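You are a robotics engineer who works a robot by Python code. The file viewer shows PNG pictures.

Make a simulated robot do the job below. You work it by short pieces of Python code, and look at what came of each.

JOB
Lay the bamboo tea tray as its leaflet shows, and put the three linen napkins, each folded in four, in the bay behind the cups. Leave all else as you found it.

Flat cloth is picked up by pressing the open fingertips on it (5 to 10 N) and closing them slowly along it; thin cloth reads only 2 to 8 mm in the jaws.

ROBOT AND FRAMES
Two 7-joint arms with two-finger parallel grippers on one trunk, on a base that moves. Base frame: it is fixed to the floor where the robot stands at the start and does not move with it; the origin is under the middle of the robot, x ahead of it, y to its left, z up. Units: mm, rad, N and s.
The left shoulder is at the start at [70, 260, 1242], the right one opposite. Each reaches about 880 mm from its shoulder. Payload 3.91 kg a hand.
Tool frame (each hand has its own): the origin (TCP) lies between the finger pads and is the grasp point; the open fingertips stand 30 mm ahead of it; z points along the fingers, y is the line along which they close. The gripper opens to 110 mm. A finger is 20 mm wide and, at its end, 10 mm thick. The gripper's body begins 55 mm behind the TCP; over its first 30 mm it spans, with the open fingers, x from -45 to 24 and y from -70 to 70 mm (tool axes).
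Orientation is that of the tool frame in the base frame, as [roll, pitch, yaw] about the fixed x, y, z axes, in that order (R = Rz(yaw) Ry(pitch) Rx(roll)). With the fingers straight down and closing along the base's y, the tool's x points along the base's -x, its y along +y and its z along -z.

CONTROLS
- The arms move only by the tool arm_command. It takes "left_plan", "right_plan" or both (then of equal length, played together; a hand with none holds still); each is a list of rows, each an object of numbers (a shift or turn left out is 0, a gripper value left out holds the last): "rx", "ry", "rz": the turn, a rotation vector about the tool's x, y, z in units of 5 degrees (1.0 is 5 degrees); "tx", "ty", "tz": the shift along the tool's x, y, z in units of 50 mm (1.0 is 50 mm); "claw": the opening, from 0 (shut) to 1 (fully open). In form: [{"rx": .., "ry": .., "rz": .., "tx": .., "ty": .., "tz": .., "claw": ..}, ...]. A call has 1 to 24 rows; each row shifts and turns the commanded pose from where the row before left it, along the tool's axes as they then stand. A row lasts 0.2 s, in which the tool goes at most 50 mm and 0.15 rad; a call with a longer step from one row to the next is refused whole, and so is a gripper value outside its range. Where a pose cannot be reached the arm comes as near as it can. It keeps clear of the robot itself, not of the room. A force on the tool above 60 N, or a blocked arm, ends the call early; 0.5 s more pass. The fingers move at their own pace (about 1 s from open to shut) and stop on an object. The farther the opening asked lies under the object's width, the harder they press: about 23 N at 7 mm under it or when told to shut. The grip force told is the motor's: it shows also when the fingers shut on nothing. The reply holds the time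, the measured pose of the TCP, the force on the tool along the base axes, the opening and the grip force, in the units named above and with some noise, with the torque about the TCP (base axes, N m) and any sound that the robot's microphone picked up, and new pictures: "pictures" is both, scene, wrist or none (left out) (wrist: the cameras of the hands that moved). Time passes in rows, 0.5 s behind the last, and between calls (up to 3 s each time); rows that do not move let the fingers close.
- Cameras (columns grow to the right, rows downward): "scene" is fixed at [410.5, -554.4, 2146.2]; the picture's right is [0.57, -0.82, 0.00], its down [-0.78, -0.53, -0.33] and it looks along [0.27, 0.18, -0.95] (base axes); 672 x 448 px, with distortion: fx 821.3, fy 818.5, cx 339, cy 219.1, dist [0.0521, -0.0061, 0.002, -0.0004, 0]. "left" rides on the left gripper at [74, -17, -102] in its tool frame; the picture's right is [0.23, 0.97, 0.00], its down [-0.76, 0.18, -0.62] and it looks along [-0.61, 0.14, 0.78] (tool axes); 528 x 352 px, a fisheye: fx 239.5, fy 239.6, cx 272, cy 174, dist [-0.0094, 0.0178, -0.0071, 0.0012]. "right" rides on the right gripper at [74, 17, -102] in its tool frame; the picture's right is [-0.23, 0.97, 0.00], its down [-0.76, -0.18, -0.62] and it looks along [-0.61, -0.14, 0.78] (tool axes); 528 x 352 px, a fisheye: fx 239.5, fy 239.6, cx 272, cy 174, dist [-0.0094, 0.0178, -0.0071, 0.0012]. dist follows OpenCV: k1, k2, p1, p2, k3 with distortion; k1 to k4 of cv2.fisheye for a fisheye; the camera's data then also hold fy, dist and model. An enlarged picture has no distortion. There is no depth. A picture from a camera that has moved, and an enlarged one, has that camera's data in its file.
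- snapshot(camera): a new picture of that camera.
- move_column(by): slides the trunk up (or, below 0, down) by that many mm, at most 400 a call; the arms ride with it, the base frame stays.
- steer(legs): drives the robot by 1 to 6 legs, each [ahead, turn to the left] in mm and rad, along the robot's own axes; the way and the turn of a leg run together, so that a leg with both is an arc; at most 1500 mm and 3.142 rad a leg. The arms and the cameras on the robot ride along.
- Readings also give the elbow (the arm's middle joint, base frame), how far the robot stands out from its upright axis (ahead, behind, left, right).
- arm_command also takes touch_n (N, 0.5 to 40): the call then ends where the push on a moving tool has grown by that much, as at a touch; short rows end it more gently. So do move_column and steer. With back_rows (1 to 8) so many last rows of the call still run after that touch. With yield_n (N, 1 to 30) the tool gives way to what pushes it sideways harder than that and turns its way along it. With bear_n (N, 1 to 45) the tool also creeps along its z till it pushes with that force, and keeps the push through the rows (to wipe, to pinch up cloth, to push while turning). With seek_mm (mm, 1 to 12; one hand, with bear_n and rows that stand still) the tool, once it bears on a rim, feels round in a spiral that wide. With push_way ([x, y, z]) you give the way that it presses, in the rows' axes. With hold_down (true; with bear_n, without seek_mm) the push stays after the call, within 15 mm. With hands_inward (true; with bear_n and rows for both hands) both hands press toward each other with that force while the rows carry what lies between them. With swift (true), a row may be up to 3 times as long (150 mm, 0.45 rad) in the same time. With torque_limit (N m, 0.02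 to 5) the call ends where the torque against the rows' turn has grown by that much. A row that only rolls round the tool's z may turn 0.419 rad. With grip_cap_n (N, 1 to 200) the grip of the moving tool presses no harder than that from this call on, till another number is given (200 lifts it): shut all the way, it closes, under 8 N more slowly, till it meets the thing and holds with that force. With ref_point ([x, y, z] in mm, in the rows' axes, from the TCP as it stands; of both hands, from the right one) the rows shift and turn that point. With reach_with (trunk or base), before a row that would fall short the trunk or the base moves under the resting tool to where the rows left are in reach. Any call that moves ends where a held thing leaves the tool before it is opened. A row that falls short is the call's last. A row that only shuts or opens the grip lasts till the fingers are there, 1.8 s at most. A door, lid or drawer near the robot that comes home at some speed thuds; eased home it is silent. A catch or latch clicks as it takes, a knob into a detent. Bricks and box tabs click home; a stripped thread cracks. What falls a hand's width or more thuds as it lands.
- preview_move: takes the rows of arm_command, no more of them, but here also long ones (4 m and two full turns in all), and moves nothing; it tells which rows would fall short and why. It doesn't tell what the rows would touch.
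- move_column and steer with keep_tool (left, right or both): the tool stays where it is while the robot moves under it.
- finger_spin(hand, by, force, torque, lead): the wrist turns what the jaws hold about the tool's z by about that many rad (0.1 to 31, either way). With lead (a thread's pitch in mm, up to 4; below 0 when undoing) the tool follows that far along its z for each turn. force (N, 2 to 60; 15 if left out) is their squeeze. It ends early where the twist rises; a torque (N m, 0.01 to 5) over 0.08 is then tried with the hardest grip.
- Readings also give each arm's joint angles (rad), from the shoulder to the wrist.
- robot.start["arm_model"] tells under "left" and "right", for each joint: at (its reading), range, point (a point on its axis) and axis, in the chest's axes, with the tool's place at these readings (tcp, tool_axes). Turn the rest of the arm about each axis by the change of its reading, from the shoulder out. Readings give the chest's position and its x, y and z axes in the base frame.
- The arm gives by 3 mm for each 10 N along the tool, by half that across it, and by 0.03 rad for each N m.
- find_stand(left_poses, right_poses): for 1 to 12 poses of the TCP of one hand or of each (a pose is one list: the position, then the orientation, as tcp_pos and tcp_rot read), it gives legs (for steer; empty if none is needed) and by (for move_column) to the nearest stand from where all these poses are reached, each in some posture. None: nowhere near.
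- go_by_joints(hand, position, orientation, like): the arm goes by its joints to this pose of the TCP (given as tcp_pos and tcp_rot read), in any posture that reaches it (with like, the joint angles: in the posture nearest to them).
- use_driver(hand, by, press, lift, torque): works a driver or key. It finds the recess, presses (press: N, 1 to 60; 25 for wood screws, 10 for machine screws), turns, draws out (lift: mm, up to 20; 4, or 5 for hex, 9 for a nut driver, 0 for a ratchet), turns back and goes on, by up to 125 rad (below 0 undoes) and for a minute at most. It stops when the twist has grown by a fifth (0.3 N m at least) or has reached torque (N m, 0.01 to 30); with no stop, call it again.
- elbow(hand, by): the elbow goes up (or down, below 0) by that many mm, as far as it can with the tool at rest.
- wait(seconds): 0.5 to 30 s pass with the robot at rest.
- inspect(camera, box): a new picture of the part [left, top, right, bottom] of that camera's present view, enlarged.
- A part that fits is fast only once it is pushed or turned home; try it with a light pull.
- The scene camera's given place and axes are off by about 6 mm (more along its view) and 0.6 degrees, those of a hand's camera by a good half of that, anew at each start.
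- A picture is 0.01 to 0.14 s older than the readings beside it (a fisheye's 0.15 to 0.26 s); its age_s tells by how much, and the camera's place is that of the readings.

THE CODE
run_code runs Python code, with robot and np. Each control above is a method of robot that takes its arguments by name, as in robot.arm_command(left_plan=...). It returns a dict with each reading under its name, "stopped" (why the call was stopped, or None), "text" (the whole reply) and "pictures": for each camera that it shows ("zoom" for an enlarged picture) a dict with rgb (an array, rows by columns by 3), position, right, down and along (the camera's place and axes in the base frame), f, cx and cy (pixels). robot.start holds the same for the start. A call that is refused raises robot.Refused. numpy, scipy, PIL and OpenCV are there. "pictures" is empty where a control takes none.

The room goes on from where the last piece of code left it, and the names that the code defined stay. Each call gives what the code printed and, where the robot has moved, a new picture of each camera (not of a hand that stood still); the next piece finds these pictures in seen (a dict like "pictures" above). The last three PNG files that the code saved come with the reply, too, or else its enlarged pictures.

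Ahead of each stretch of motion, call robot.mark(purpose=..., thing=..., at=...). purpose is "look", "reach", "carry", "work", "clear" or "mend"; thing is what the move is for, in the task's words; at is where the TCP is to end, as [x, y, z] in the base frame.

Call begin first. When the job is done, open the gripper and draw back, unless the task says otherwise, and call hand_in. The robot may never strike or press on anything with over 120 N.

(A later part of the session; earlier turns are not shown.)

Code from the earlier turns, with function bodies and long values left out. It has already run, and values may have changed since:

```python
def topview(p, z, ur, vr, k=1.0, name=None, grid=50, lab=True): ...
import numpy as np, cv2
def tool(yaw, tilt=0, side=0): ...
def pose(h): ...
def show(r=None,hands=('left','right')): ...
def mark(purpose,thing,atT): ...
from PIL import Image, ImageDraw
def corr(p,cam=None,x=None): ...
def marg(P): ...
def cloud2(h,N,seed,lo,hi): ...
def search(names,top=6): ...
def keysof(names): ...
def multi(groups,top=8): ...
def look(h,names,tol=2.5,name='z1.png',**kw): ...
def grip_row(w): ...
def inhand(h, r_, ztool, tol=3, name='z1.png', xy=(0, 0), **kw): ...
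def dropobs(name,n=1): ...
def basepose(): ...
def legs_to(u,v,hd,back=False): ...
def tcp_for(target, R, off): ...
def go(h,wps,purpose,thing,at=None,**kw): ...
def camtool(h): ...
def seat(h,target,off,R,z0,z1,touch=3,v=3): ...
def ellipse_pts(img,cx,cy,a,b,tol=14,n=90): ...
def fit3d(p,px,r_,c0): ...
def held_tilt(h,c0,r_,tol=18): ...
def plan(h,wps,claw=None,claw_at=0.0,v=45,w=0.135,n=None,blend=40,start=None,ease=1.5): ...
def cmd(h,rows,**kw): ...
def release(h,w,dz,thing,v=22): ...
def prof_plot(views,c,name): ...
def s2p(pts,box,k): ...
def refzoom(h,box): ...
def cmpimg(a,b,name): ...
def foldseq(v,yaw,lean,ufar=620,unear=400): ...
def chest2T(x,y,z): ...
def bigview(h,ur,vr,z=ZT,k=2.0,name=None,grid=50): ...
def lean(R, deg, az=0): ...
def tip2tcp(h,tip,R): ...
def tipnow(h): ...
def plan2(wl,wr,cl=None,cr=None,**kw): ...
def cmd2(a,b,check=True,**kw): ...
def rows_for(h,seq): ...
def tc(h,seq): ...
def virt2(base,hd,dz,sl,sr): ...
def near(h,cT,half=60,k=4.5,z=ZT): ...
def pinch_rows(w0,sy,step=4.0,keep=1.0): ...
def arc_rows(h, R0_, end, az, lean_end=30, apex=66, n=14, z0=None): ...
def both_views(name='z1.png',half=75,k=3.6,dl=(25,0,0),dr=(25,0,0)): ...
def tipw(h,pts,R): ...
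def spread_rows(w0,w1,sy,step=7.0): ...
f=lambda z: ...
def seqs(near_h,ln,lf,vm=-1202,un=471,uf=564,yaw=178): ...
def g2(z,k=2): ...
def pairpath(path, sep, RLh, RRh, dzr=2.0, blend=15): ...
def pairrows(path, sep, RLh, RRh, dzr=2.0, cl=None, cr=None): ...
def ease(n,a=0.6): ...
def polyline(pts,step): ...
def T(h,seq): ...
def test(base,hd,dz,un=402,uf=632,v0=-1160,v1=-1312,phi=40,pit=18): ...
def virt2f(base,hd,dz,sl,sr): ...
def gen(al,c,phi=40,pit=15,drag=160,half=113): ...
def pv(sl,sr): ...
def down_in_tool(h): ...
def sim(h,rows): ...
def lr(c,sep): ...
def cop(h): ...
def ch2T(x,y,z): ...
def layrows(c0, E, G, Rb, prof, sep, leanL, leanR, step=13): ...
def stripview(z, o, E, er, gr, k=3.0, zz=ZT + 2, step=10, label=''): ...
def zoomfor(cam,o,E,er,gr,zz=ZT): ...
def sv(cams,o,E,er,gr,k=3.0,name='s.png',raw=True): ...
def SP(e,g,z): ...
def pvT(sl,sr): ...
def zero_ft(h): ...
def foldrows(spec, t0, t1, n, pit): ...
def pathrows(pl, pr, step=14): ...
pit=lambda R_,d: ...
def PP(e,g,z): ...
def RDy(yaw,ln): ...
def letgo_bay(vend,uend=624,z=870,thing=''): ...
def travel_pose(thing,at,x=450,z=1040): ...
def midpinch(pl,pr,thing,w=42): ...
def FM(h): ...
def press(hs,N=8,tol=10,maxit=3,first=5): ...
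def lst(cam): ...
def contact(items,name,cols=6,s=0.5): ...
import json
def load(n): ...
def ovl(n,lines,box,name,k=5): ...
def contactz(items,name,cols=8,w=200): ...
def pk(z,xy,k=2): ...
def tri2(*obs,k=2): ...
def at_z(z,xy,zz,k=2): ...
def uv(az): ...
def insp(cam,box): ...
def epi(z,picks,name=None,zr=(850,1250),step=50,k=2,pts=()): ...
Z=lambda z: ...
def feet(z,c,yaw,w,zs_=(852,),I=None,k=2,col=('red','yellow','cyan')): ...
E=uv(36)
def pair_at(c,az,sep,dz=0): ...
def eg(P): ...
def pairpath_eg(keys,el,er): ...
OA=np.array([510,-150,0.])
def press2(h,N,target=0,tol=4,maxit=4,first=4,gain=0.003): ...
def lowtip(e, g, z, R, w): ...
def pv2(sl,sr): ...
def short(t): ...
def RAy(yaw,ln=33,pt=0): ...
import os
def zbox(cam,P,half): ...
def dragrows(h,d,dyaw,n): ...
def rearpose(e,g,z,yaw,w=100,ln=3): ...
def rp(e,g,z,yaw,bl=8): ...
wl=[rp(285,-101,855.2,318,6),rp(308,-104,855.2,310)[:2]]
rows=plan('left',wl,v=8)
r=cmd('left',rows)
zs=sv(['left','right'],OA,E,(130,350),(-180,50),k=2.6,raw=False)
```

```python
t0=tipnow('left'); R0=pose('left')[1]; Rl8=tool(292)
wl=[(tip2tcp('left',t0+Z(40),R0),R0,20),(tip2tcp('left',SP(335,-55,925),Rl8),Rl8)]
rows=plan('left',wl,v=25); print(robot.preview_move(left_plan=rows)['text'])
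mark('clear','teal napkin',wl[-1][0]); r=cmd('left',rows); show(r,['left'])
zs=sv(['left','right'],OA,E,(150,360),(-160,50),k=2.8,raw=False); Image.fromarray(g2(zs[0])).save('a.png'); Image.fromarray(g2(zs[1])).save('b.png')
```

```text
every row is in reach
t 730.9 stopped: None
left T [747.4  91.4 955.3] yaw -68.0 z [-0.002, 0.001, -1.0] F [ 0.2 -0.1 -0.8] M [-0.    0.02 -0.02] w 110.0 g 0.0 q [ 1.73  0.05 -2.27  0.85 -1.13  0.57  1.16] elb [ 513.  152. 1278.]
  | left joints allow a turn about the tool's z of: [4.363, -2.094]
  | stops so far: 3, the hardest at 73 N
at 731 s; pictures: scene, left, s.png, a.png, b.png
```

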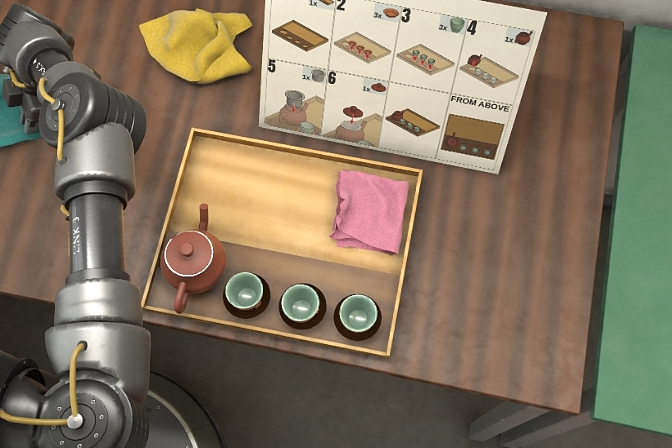

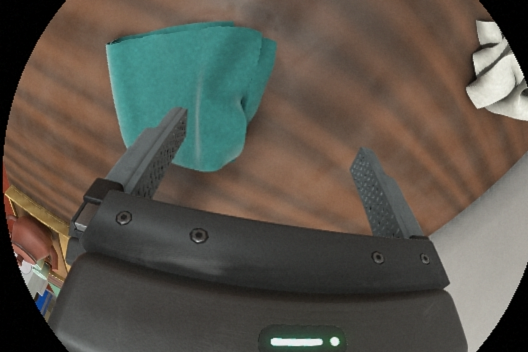

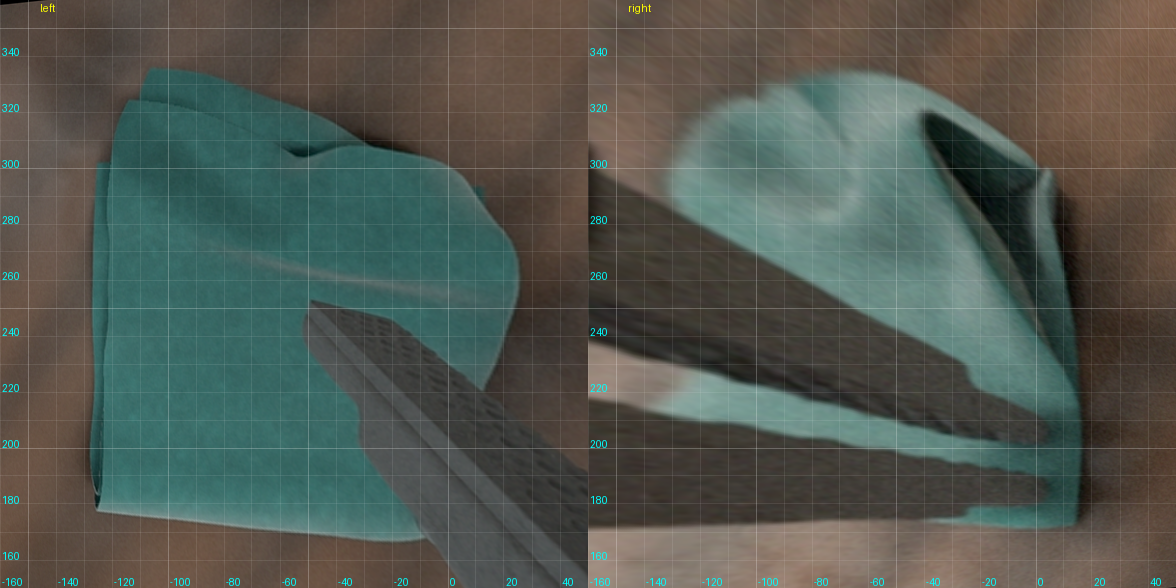

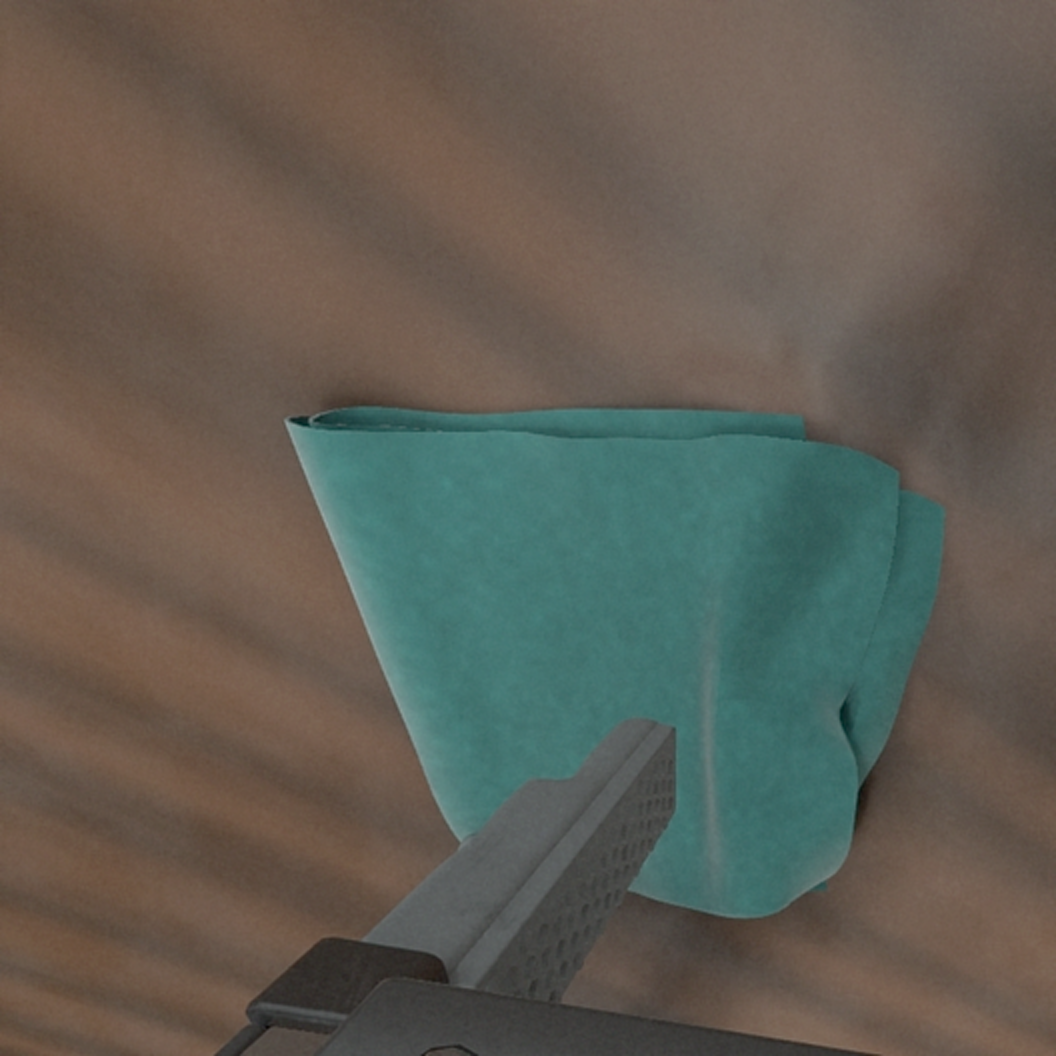

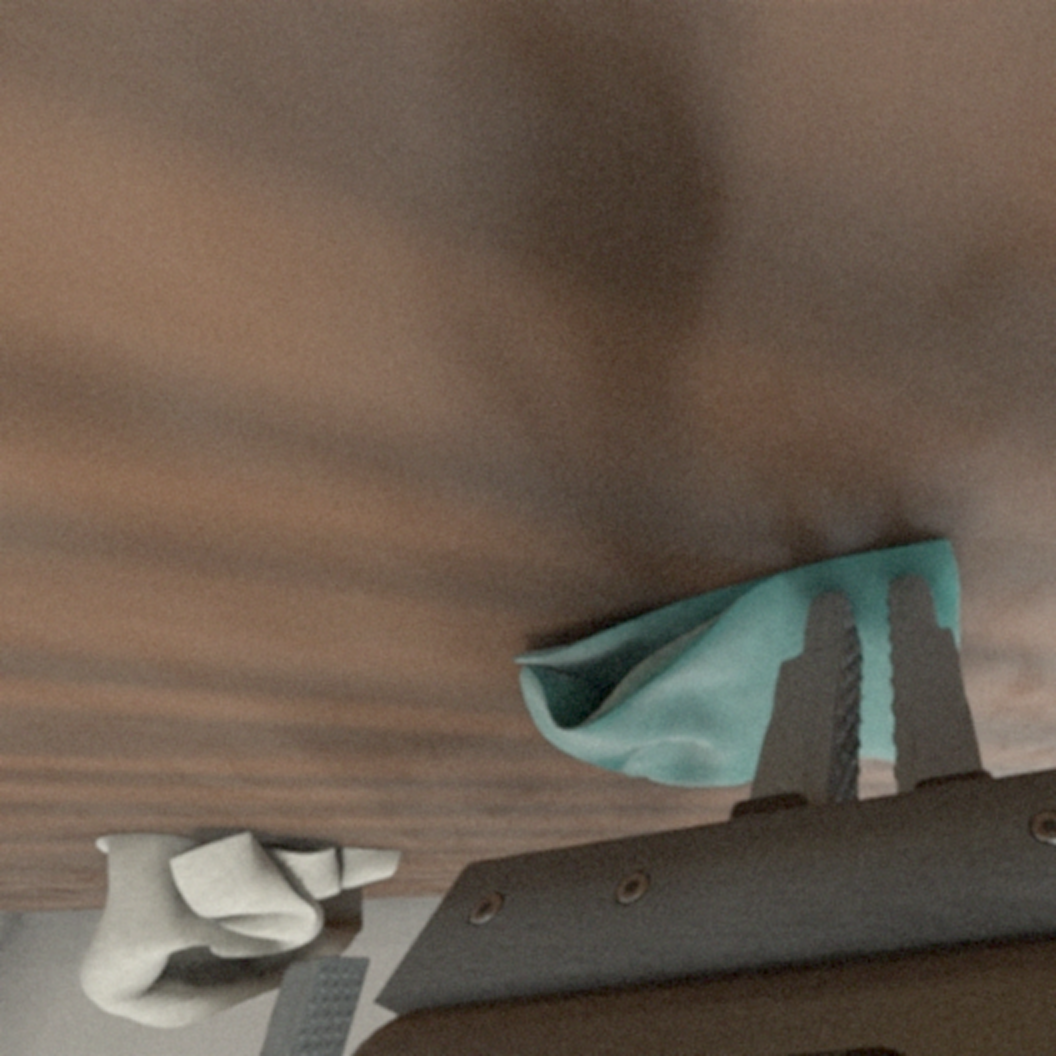

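```python
z1=zbox('left',SP(285,-10,860),50); z2=zbox('right',SP(275,-5,862),50)
epi(z2,[(z1,(500,700))],None)
Image.fromarray(g2(z1)).save('a.png'); Image.fromarray(g2(z2)).save('b.png')
```

```text
at 731 s; pictures: a.png, b.png
```

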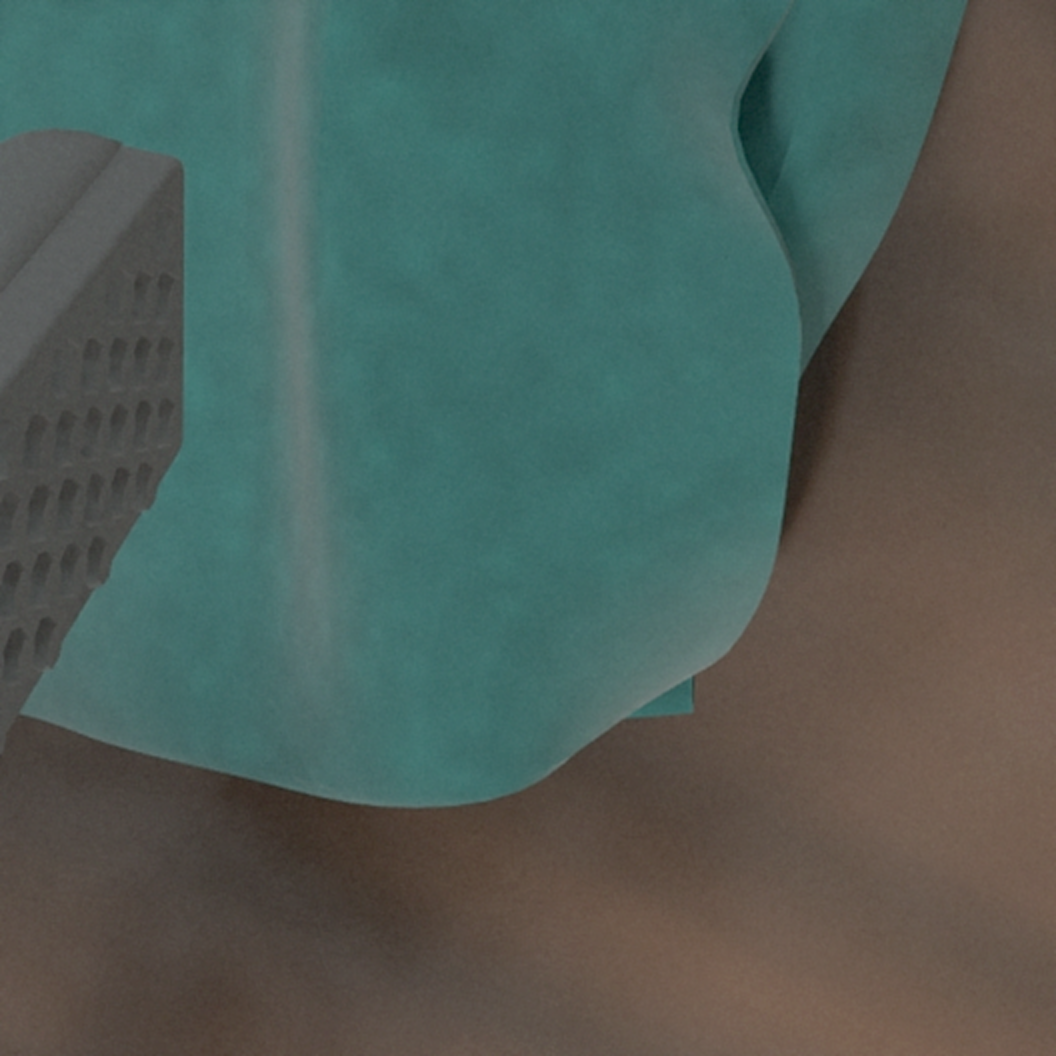

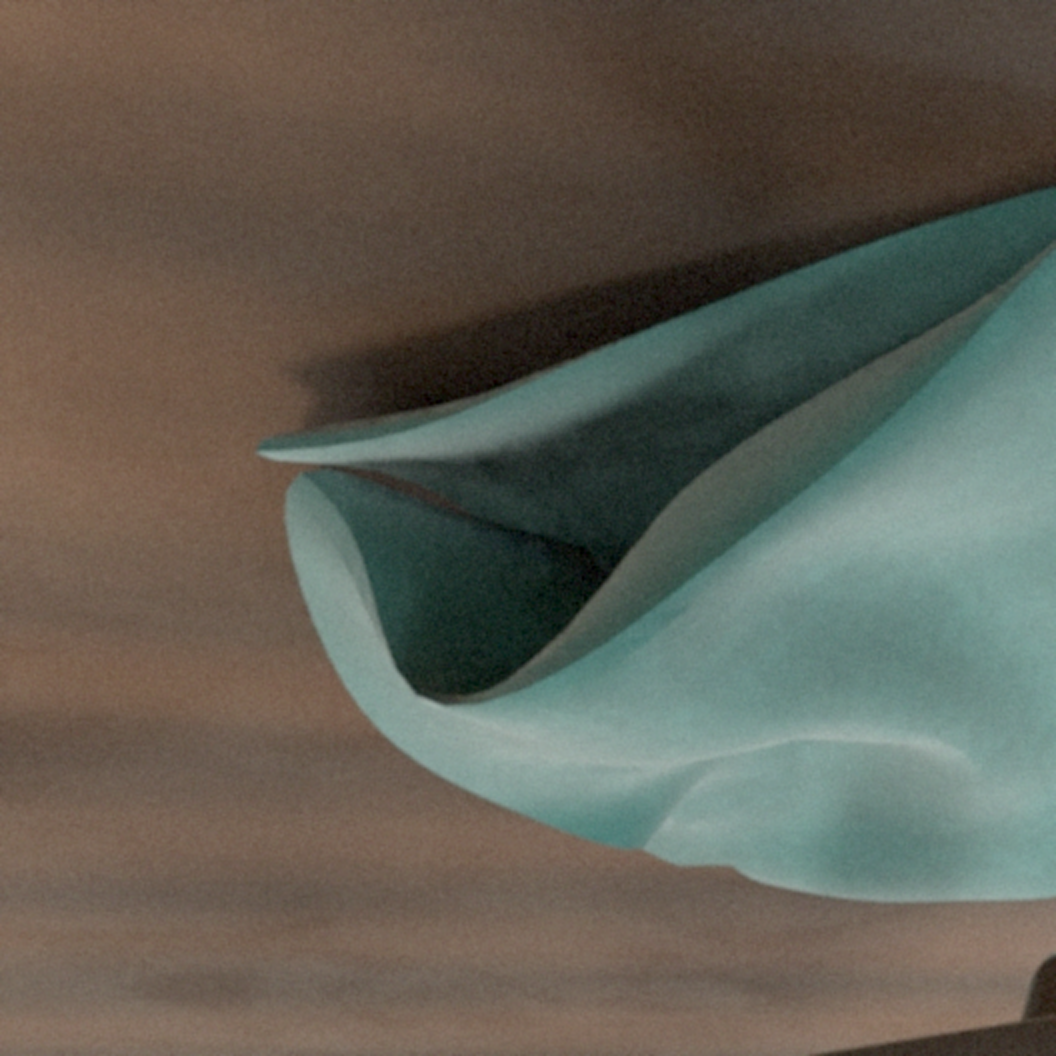

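```python
import re
fs=sorted([f for f in os.listdir('pics') if f.endswith('.png')],key=lambda f:int(f.split('_')[0]))
print(len(fs),fs[:6],fs[-3:])
def pinkfrac(f):
    a=np.array(Image.open('pics/'+f).convert('RGB').resize((132,88))).astype(float)
    r,g,b=a[...,0],a[...,1],a[...,2]
    return float(((r>g*1.25)&(b>g*1.08)&(r>90)).mean())
PF=[(f,pinkfrac(f)) for f in fs]
sel=[(int(f.split('_')[0]),f) for f,p in PF if p>0.004 and 'scene' not in f]
print(len(sel)); print([f[:-4] for i,f in sel][:400])
```

```text
1421 ['000_scene.png', '000_left.png', '000_right.png', '001_scene.png', '001_right.png', '001_left.png'] ['1574_zoom.png', '1575_right.png', '1576_zoom.png']
417
['011_zoom', '109_right', '123_right', '125_right', '132_right', '143_right', '150_right', '157_right', '170_right', '173_right', '178_right', '182_right', '190_right', '198_right', '207_right', '214_right', '222_right', '229_right', '230_right', '231_zoom', '240_right', '248_right', '254_right', '260_right', '264_right', '269_right', '278_right', '285_right', '289_right', '291_right', '299_right', '305_right', '312_right', '317_right', '332_right', '340_right', '349_right', '356_right', '364_right', '368_right', '370_right', '380_right', '391_right', '399_right', '403_right', '405_right', '406_right', '415_right', '430_left', '430_right', '431_left', '432_zoom', '433_right', '434_zoom', '435_left', '436_zoom', '438_left', '439_zoom', '440_left', '441_right', '444_right', '444_left', '451_left', '451_right', '470_left', '470_right', '475_left', '476_zoom', '477_right', '478_zoom', '479_right', '479_left', '483_left', '484_zoom', '485_right', '486_zoom', '487_left', '487_right', '489_left', '490_zoom', '491_right', '492_zoom', '493_left', '493_right', '496_left', '497_zoom', '498_right', '499_zoom', '500_left',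 '500_right', '503_left', '504_zoom', '505_right', '506_zoom', '507_left', '507_right', '508_zoom', '509_zoom', '513_zoom', '517_left', '518_zoom', '519_right', '520_zoom', '521_right', '521_left', '524_left', '525_zoom', '526_right', '527_zoom', '528_right', '528_left', '530_left', '531_zoom', '532_right', '533_zoom', '534_right', '534_left', '535_zoom', '536_zoom', '539_left', '540_zoom', '541_right', '542_zoom', '543_left', '543_right', '548_zoom', '549_right', '549_left', '551_zoom', '552_left', '553_zoom', '554_right', '554_left', '557_left', '558_zoom', '559_right', '559_left', '562_zoom', '563_left', '564_zoom', '565_right', '565_left', '574_left', '574_right', '576_left', '577_right', '578_right', '579_zoom', '580_zoom', '581_left', '582_zoom', '585_right', '585_left', '586_zoom', '587_left', '588_zoom', '590_left', '591_zoom', '592_right', '592_left', '595_left', '596_zoom', '597_right', '598_zoom', '599_left', '599_right', '603_left', '604_zoom', '605_right', '606_zoom', '607_left', '607_right', '610_zoom', '611_zoom', '612_right', '612_left', '613_zoom', '614_zoom', '616_left', '616_right', '619_right', '619_left', '622_zoom', '623_zoom', '624_left', '624_right', '627_left', '628_zoom', '629_right', '630_zoom', '631_right', '631_left', '640_left', '640_right', '653_left', '653_right', '670_right', '670_left', '674_right', '674_left', '675_zoom', '676_zoom', '679_zoom', '680_right', '681_right', '681_left', '685_left', '686_zoom', '687_right', '688_zoom', '689_left', '689_right', '726_right', '726_left', '729_right', '730_zoom', '732_left', '733_zoom', '734_right', '735_zoom', '736_right', '736_left', '739_left', '740_zoom', '741_right', '742_zoom', '743_left', '743_right', '745_right', '745_left', '748_left', '749_right', '750_left', '750_right', '751_zoom', '752_zoom',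 '754_left', '754_right', '757_left', '758_zoom', '759_right', '760_zoom', '761_right', '761_left', '766_zoom', '767_right', '768_zoom', '769_right', '773_right', '774_zoom', '775_right', '778_right', '779_zoom', '780_right', '783_left', '784_zoom', '785_right', '786_zoom', '787_left', '787_right', '791_left', '792_zoom', '793_right', '794_zoom', '795_left', '795_right', '799_left', '800_zoom', '801_left', '801_right', '806_left', '807_right', '808_right', '808_left', '809_zoom', '810_zoom', '816_left', '817_zoom', '818_right', '819_zoom', '820_left', '820_right', '826_left', '827_zoom', '828_right', '829_zoom', '830_left', '830_right', '834_left', '835_zoom', '836_right', '837_zoom', '838_right', '838_left', '844_left', '845_zoom', '846_right', '847_zoom', '848_right', '848_left', '850_left', '850_right', '852_left', '853_zoom', '854_right', '855_zoom', '856_left', '856_right', '860_right', '861_zoom', '862_zoom', '863_right', '865_zoom', '866_right', '870_right', '875_right', '876_right', '880_right', '881_right', '884_right', '888_left', '889_zoom', '890_right', '891_zoom', '892_left', '892_right', '894_zoom', '895_right', '896_zoom', '909_left', '909_right', '913_zoom', '914_left', '915_zoom', '916_left', '916_right', '921_zoom', '922_left', '923_zoom', '924_right', '924_left', '927_zoom', '928_left', '929_zoom', '930_right', '931_zoom', '932_left', '932_right', '937_zoom', '938_left', '939_zoom', '940_right', '941_zoom', '942_right', '942_left', '946_zoom', '947_left', '948_zoom', '949_right', '950_zoom', '951_right', '951_left', '955_zoom', '956_left', '957_zoom', '958_right', '959_zoom', '960_left', '960_right', '964_zoom', '965_left', '966_zoom', '967_right', '968_zoom', '969_left', '969_right', '974_zoom', '975_right', '976_zoom', '977_right', '977_left', '981_right',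 '982_zoom', '985_zoom', '986_right', '987_zoom', '988_left', '988_right', '992_zoom', '993_right', '994_zoom', '995_right', '999_zoom', '1000_right', '1001_zoom', '1002_right', '1006_zoom', '1007_right', '1008_zoom', '1009_right']
at 731 s; pictures: none, as the robot has not moved
```

```python
it=[(int(f.split('_')[0]),f) for f in fs if 428<=int(f.split('_')[0])<=530 and 'scene' not in f]
print(len(it))
contact(it[:48],'a.png',cols=8,s=0.45); contact(it[48:96],'b.png',cols=8,s=0.45)
```

```text
69
at 731 s; pictures: a.png, b.png
```

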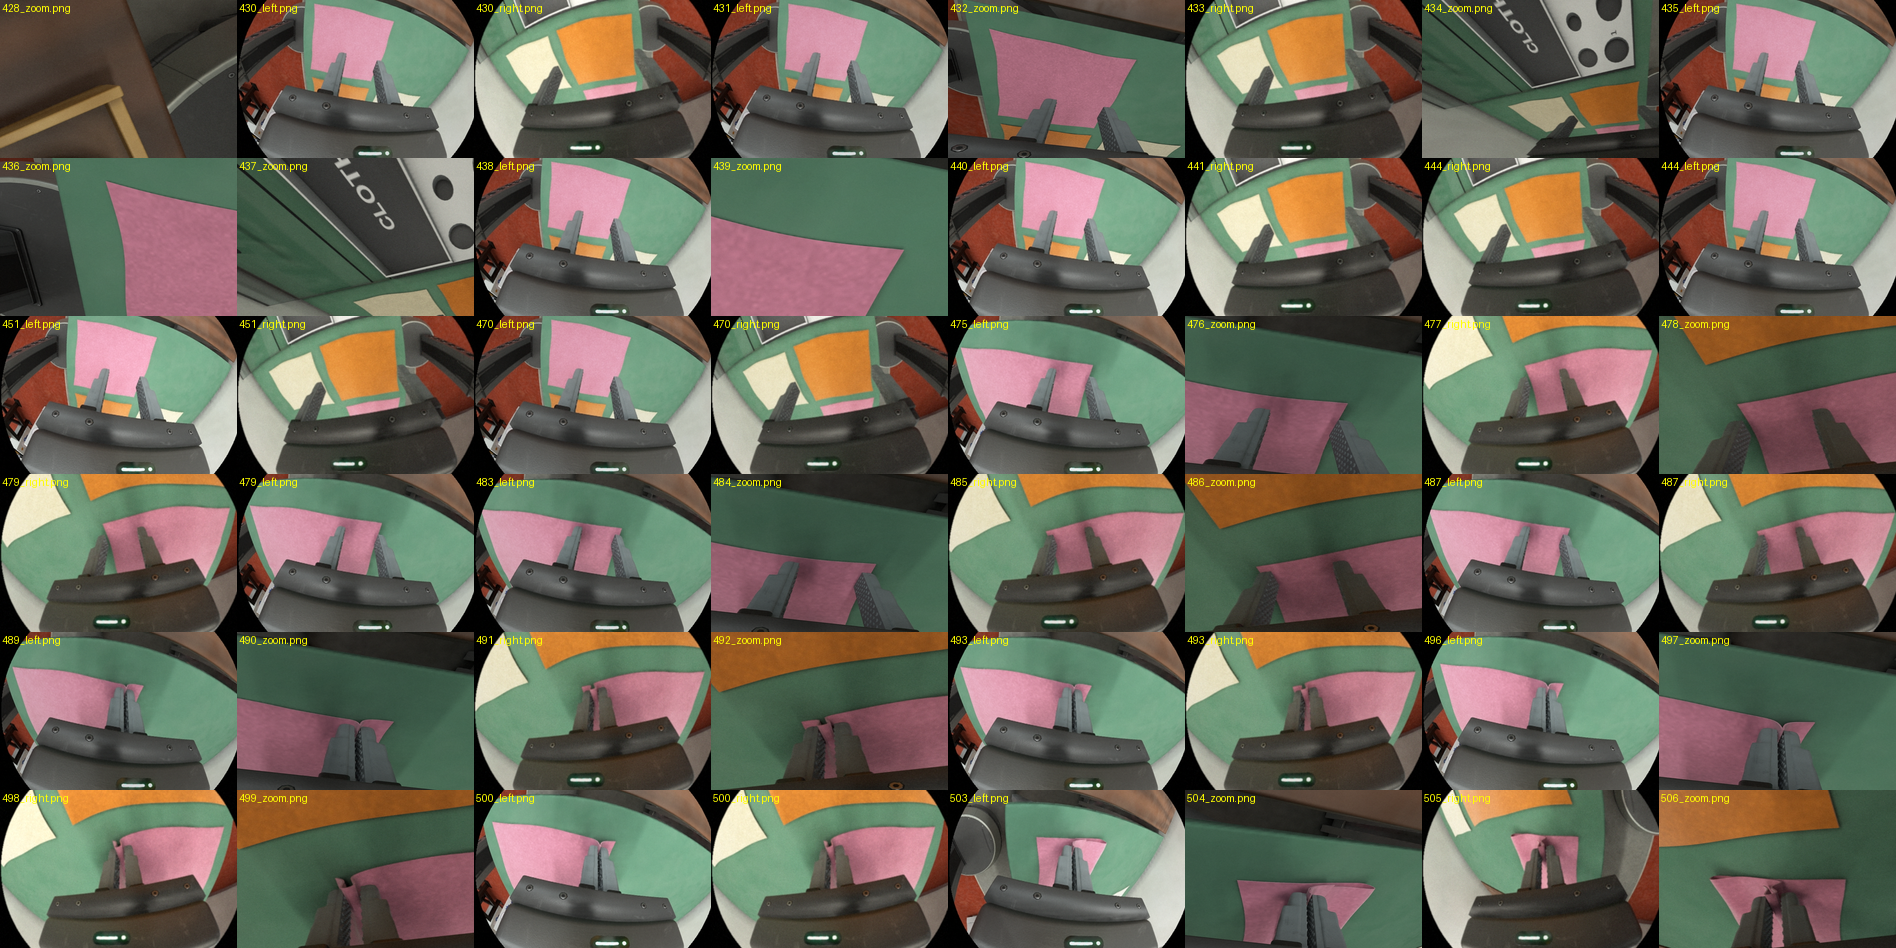

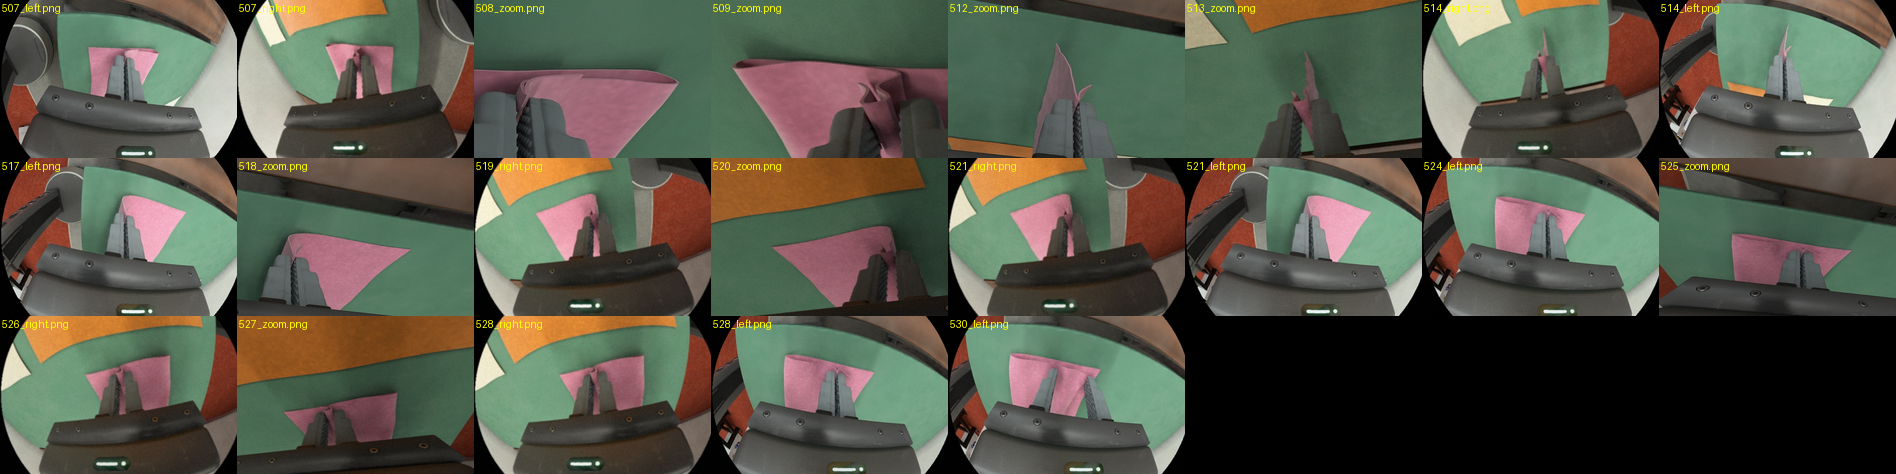

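```python
it=[(int(f.split('_')[0]),f) for f in fs if 530<=int(f.split('_')[0])<=1120 and ('left' in f or 'right' in f)]
# drop near-duplicates (same camera place)
keep=[]; last={}
for i,f in it:
    d=json.load(open('pics/'+f[:-4]+'.json')); p=np.array(d['position']); c=f.split('_')[1]
    if c not in last or np.linalg.norm(p-last[c])>25: keep.append((i,f)); last[c]=p
print(len(keep))
contact(keep[:48],'a.png',cols=8,s=0.45); contact(keep[48:96],'b.png',cols=8,s=0.45); contact(keep[96:144],'c.png',cols=8,s=0.45)
```

```text
79
Traceback (most recent call last):
  File "code320", line 9, in <module>
    contact(keep[:48],'a.png',cols=8,s=0.45); contact(keep[48:96],'b.png',cols=8,s=0.45); contact(keep[96:144],'c.png',cols=8,s=0.45)
                                                                                          ~~~~~~~^^^^^^^^^^^^^^^^^^^^^^^^^^^^^^^^^^^^
  File "code202", line 8, in contact
    I.save(name)
    ~~~~~~^^^^^^
ValueError: cannot write empty image
at 731 s; pictures: a.png, b.png
```

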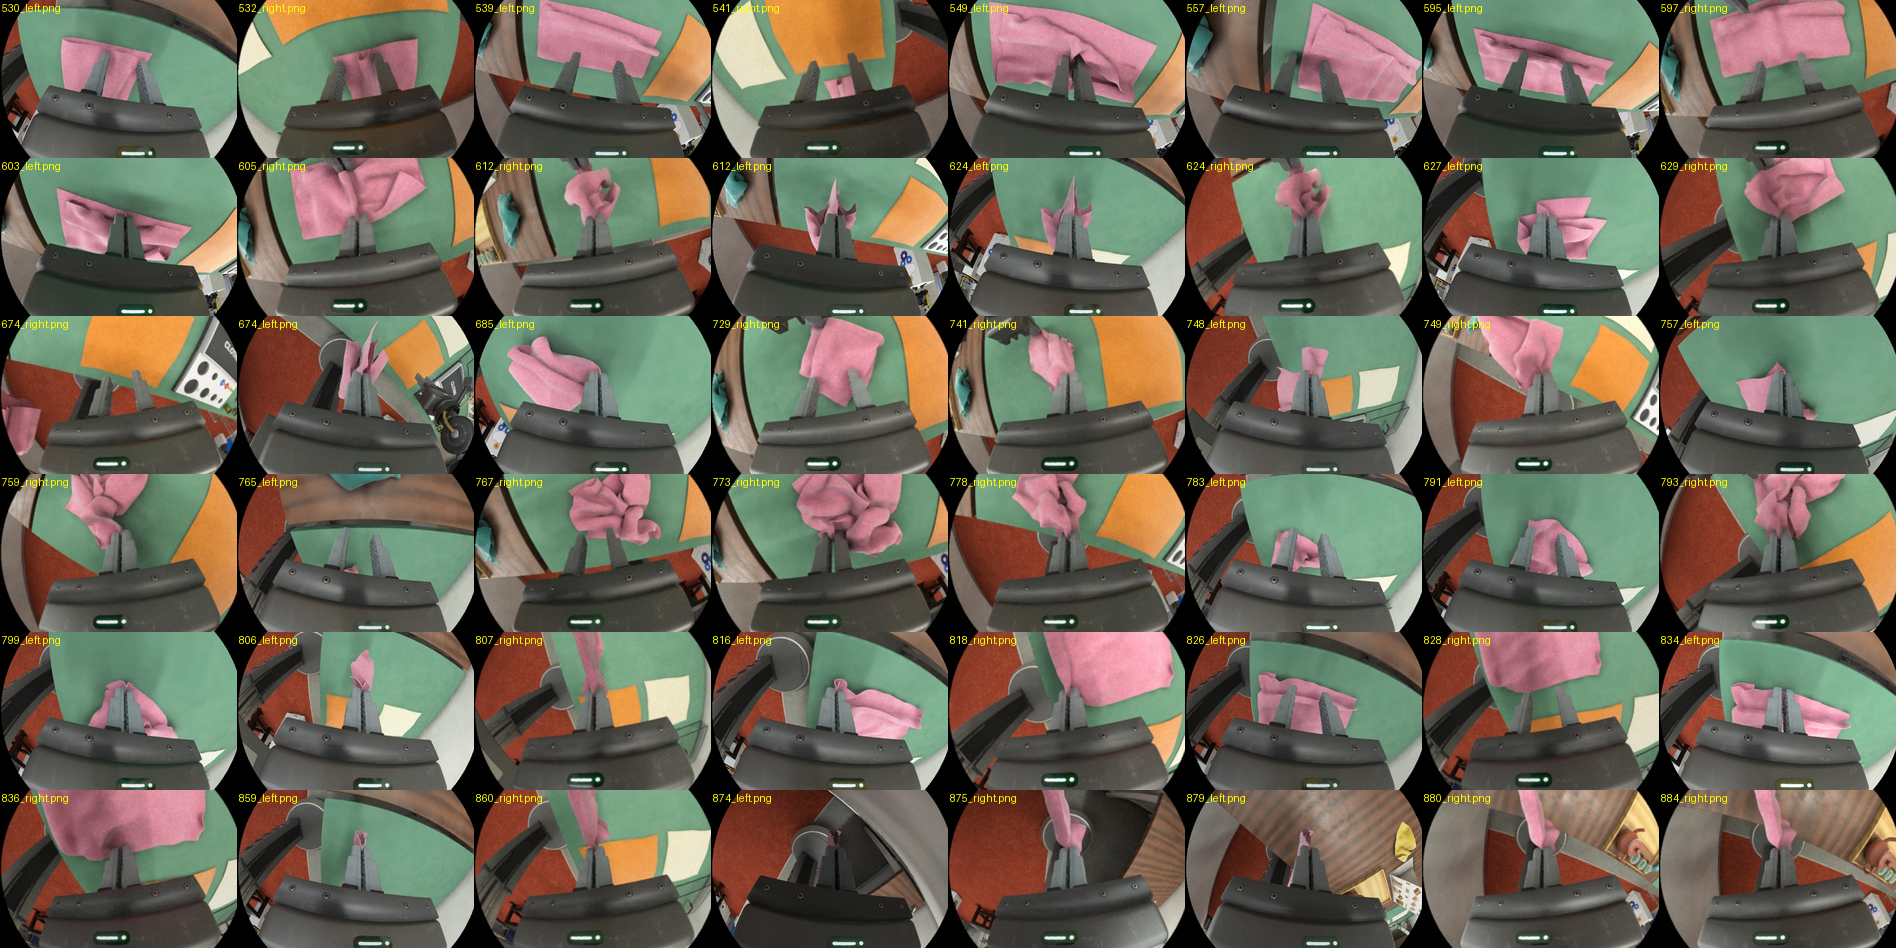

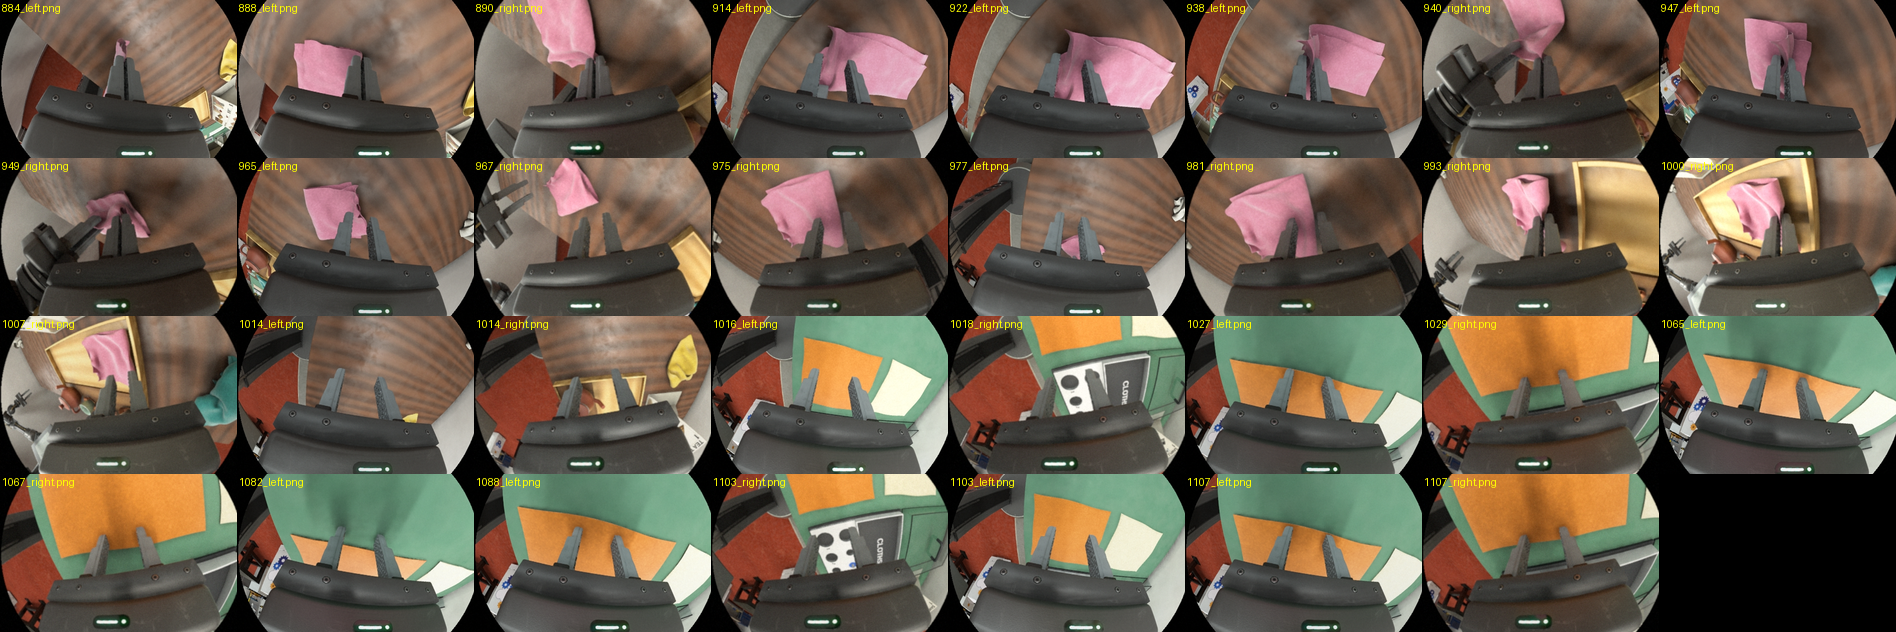

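```python
ur=(370,670); vr=(-1350,-1050); K=3.0
ims=[]
for n in ('432_zoom','431_left','475_left','477_right'):
    d=load(n)
    cam='left' if n in('432_zoom','431_left','475_left') else 'right'
    d['cam']=cam
    im=topview(corr(d),852.5,ur,vr,k=K,name='t.png'); ims.append(np.array(Image.open('t.png')))
Image.fromarray(np.hstack(ims[:2])).save('a.png'); Image.fromarray(np.hstack(ims[2:])).save('b.png')
zp=zbox('scene',(622,-630,866),48)
topview(corr(zp),866,(530,710),(-720,-540),k=5,name='c.png',grid=20)
```

```text
at 731 s; pictures: a.png, b.png, c.png
```

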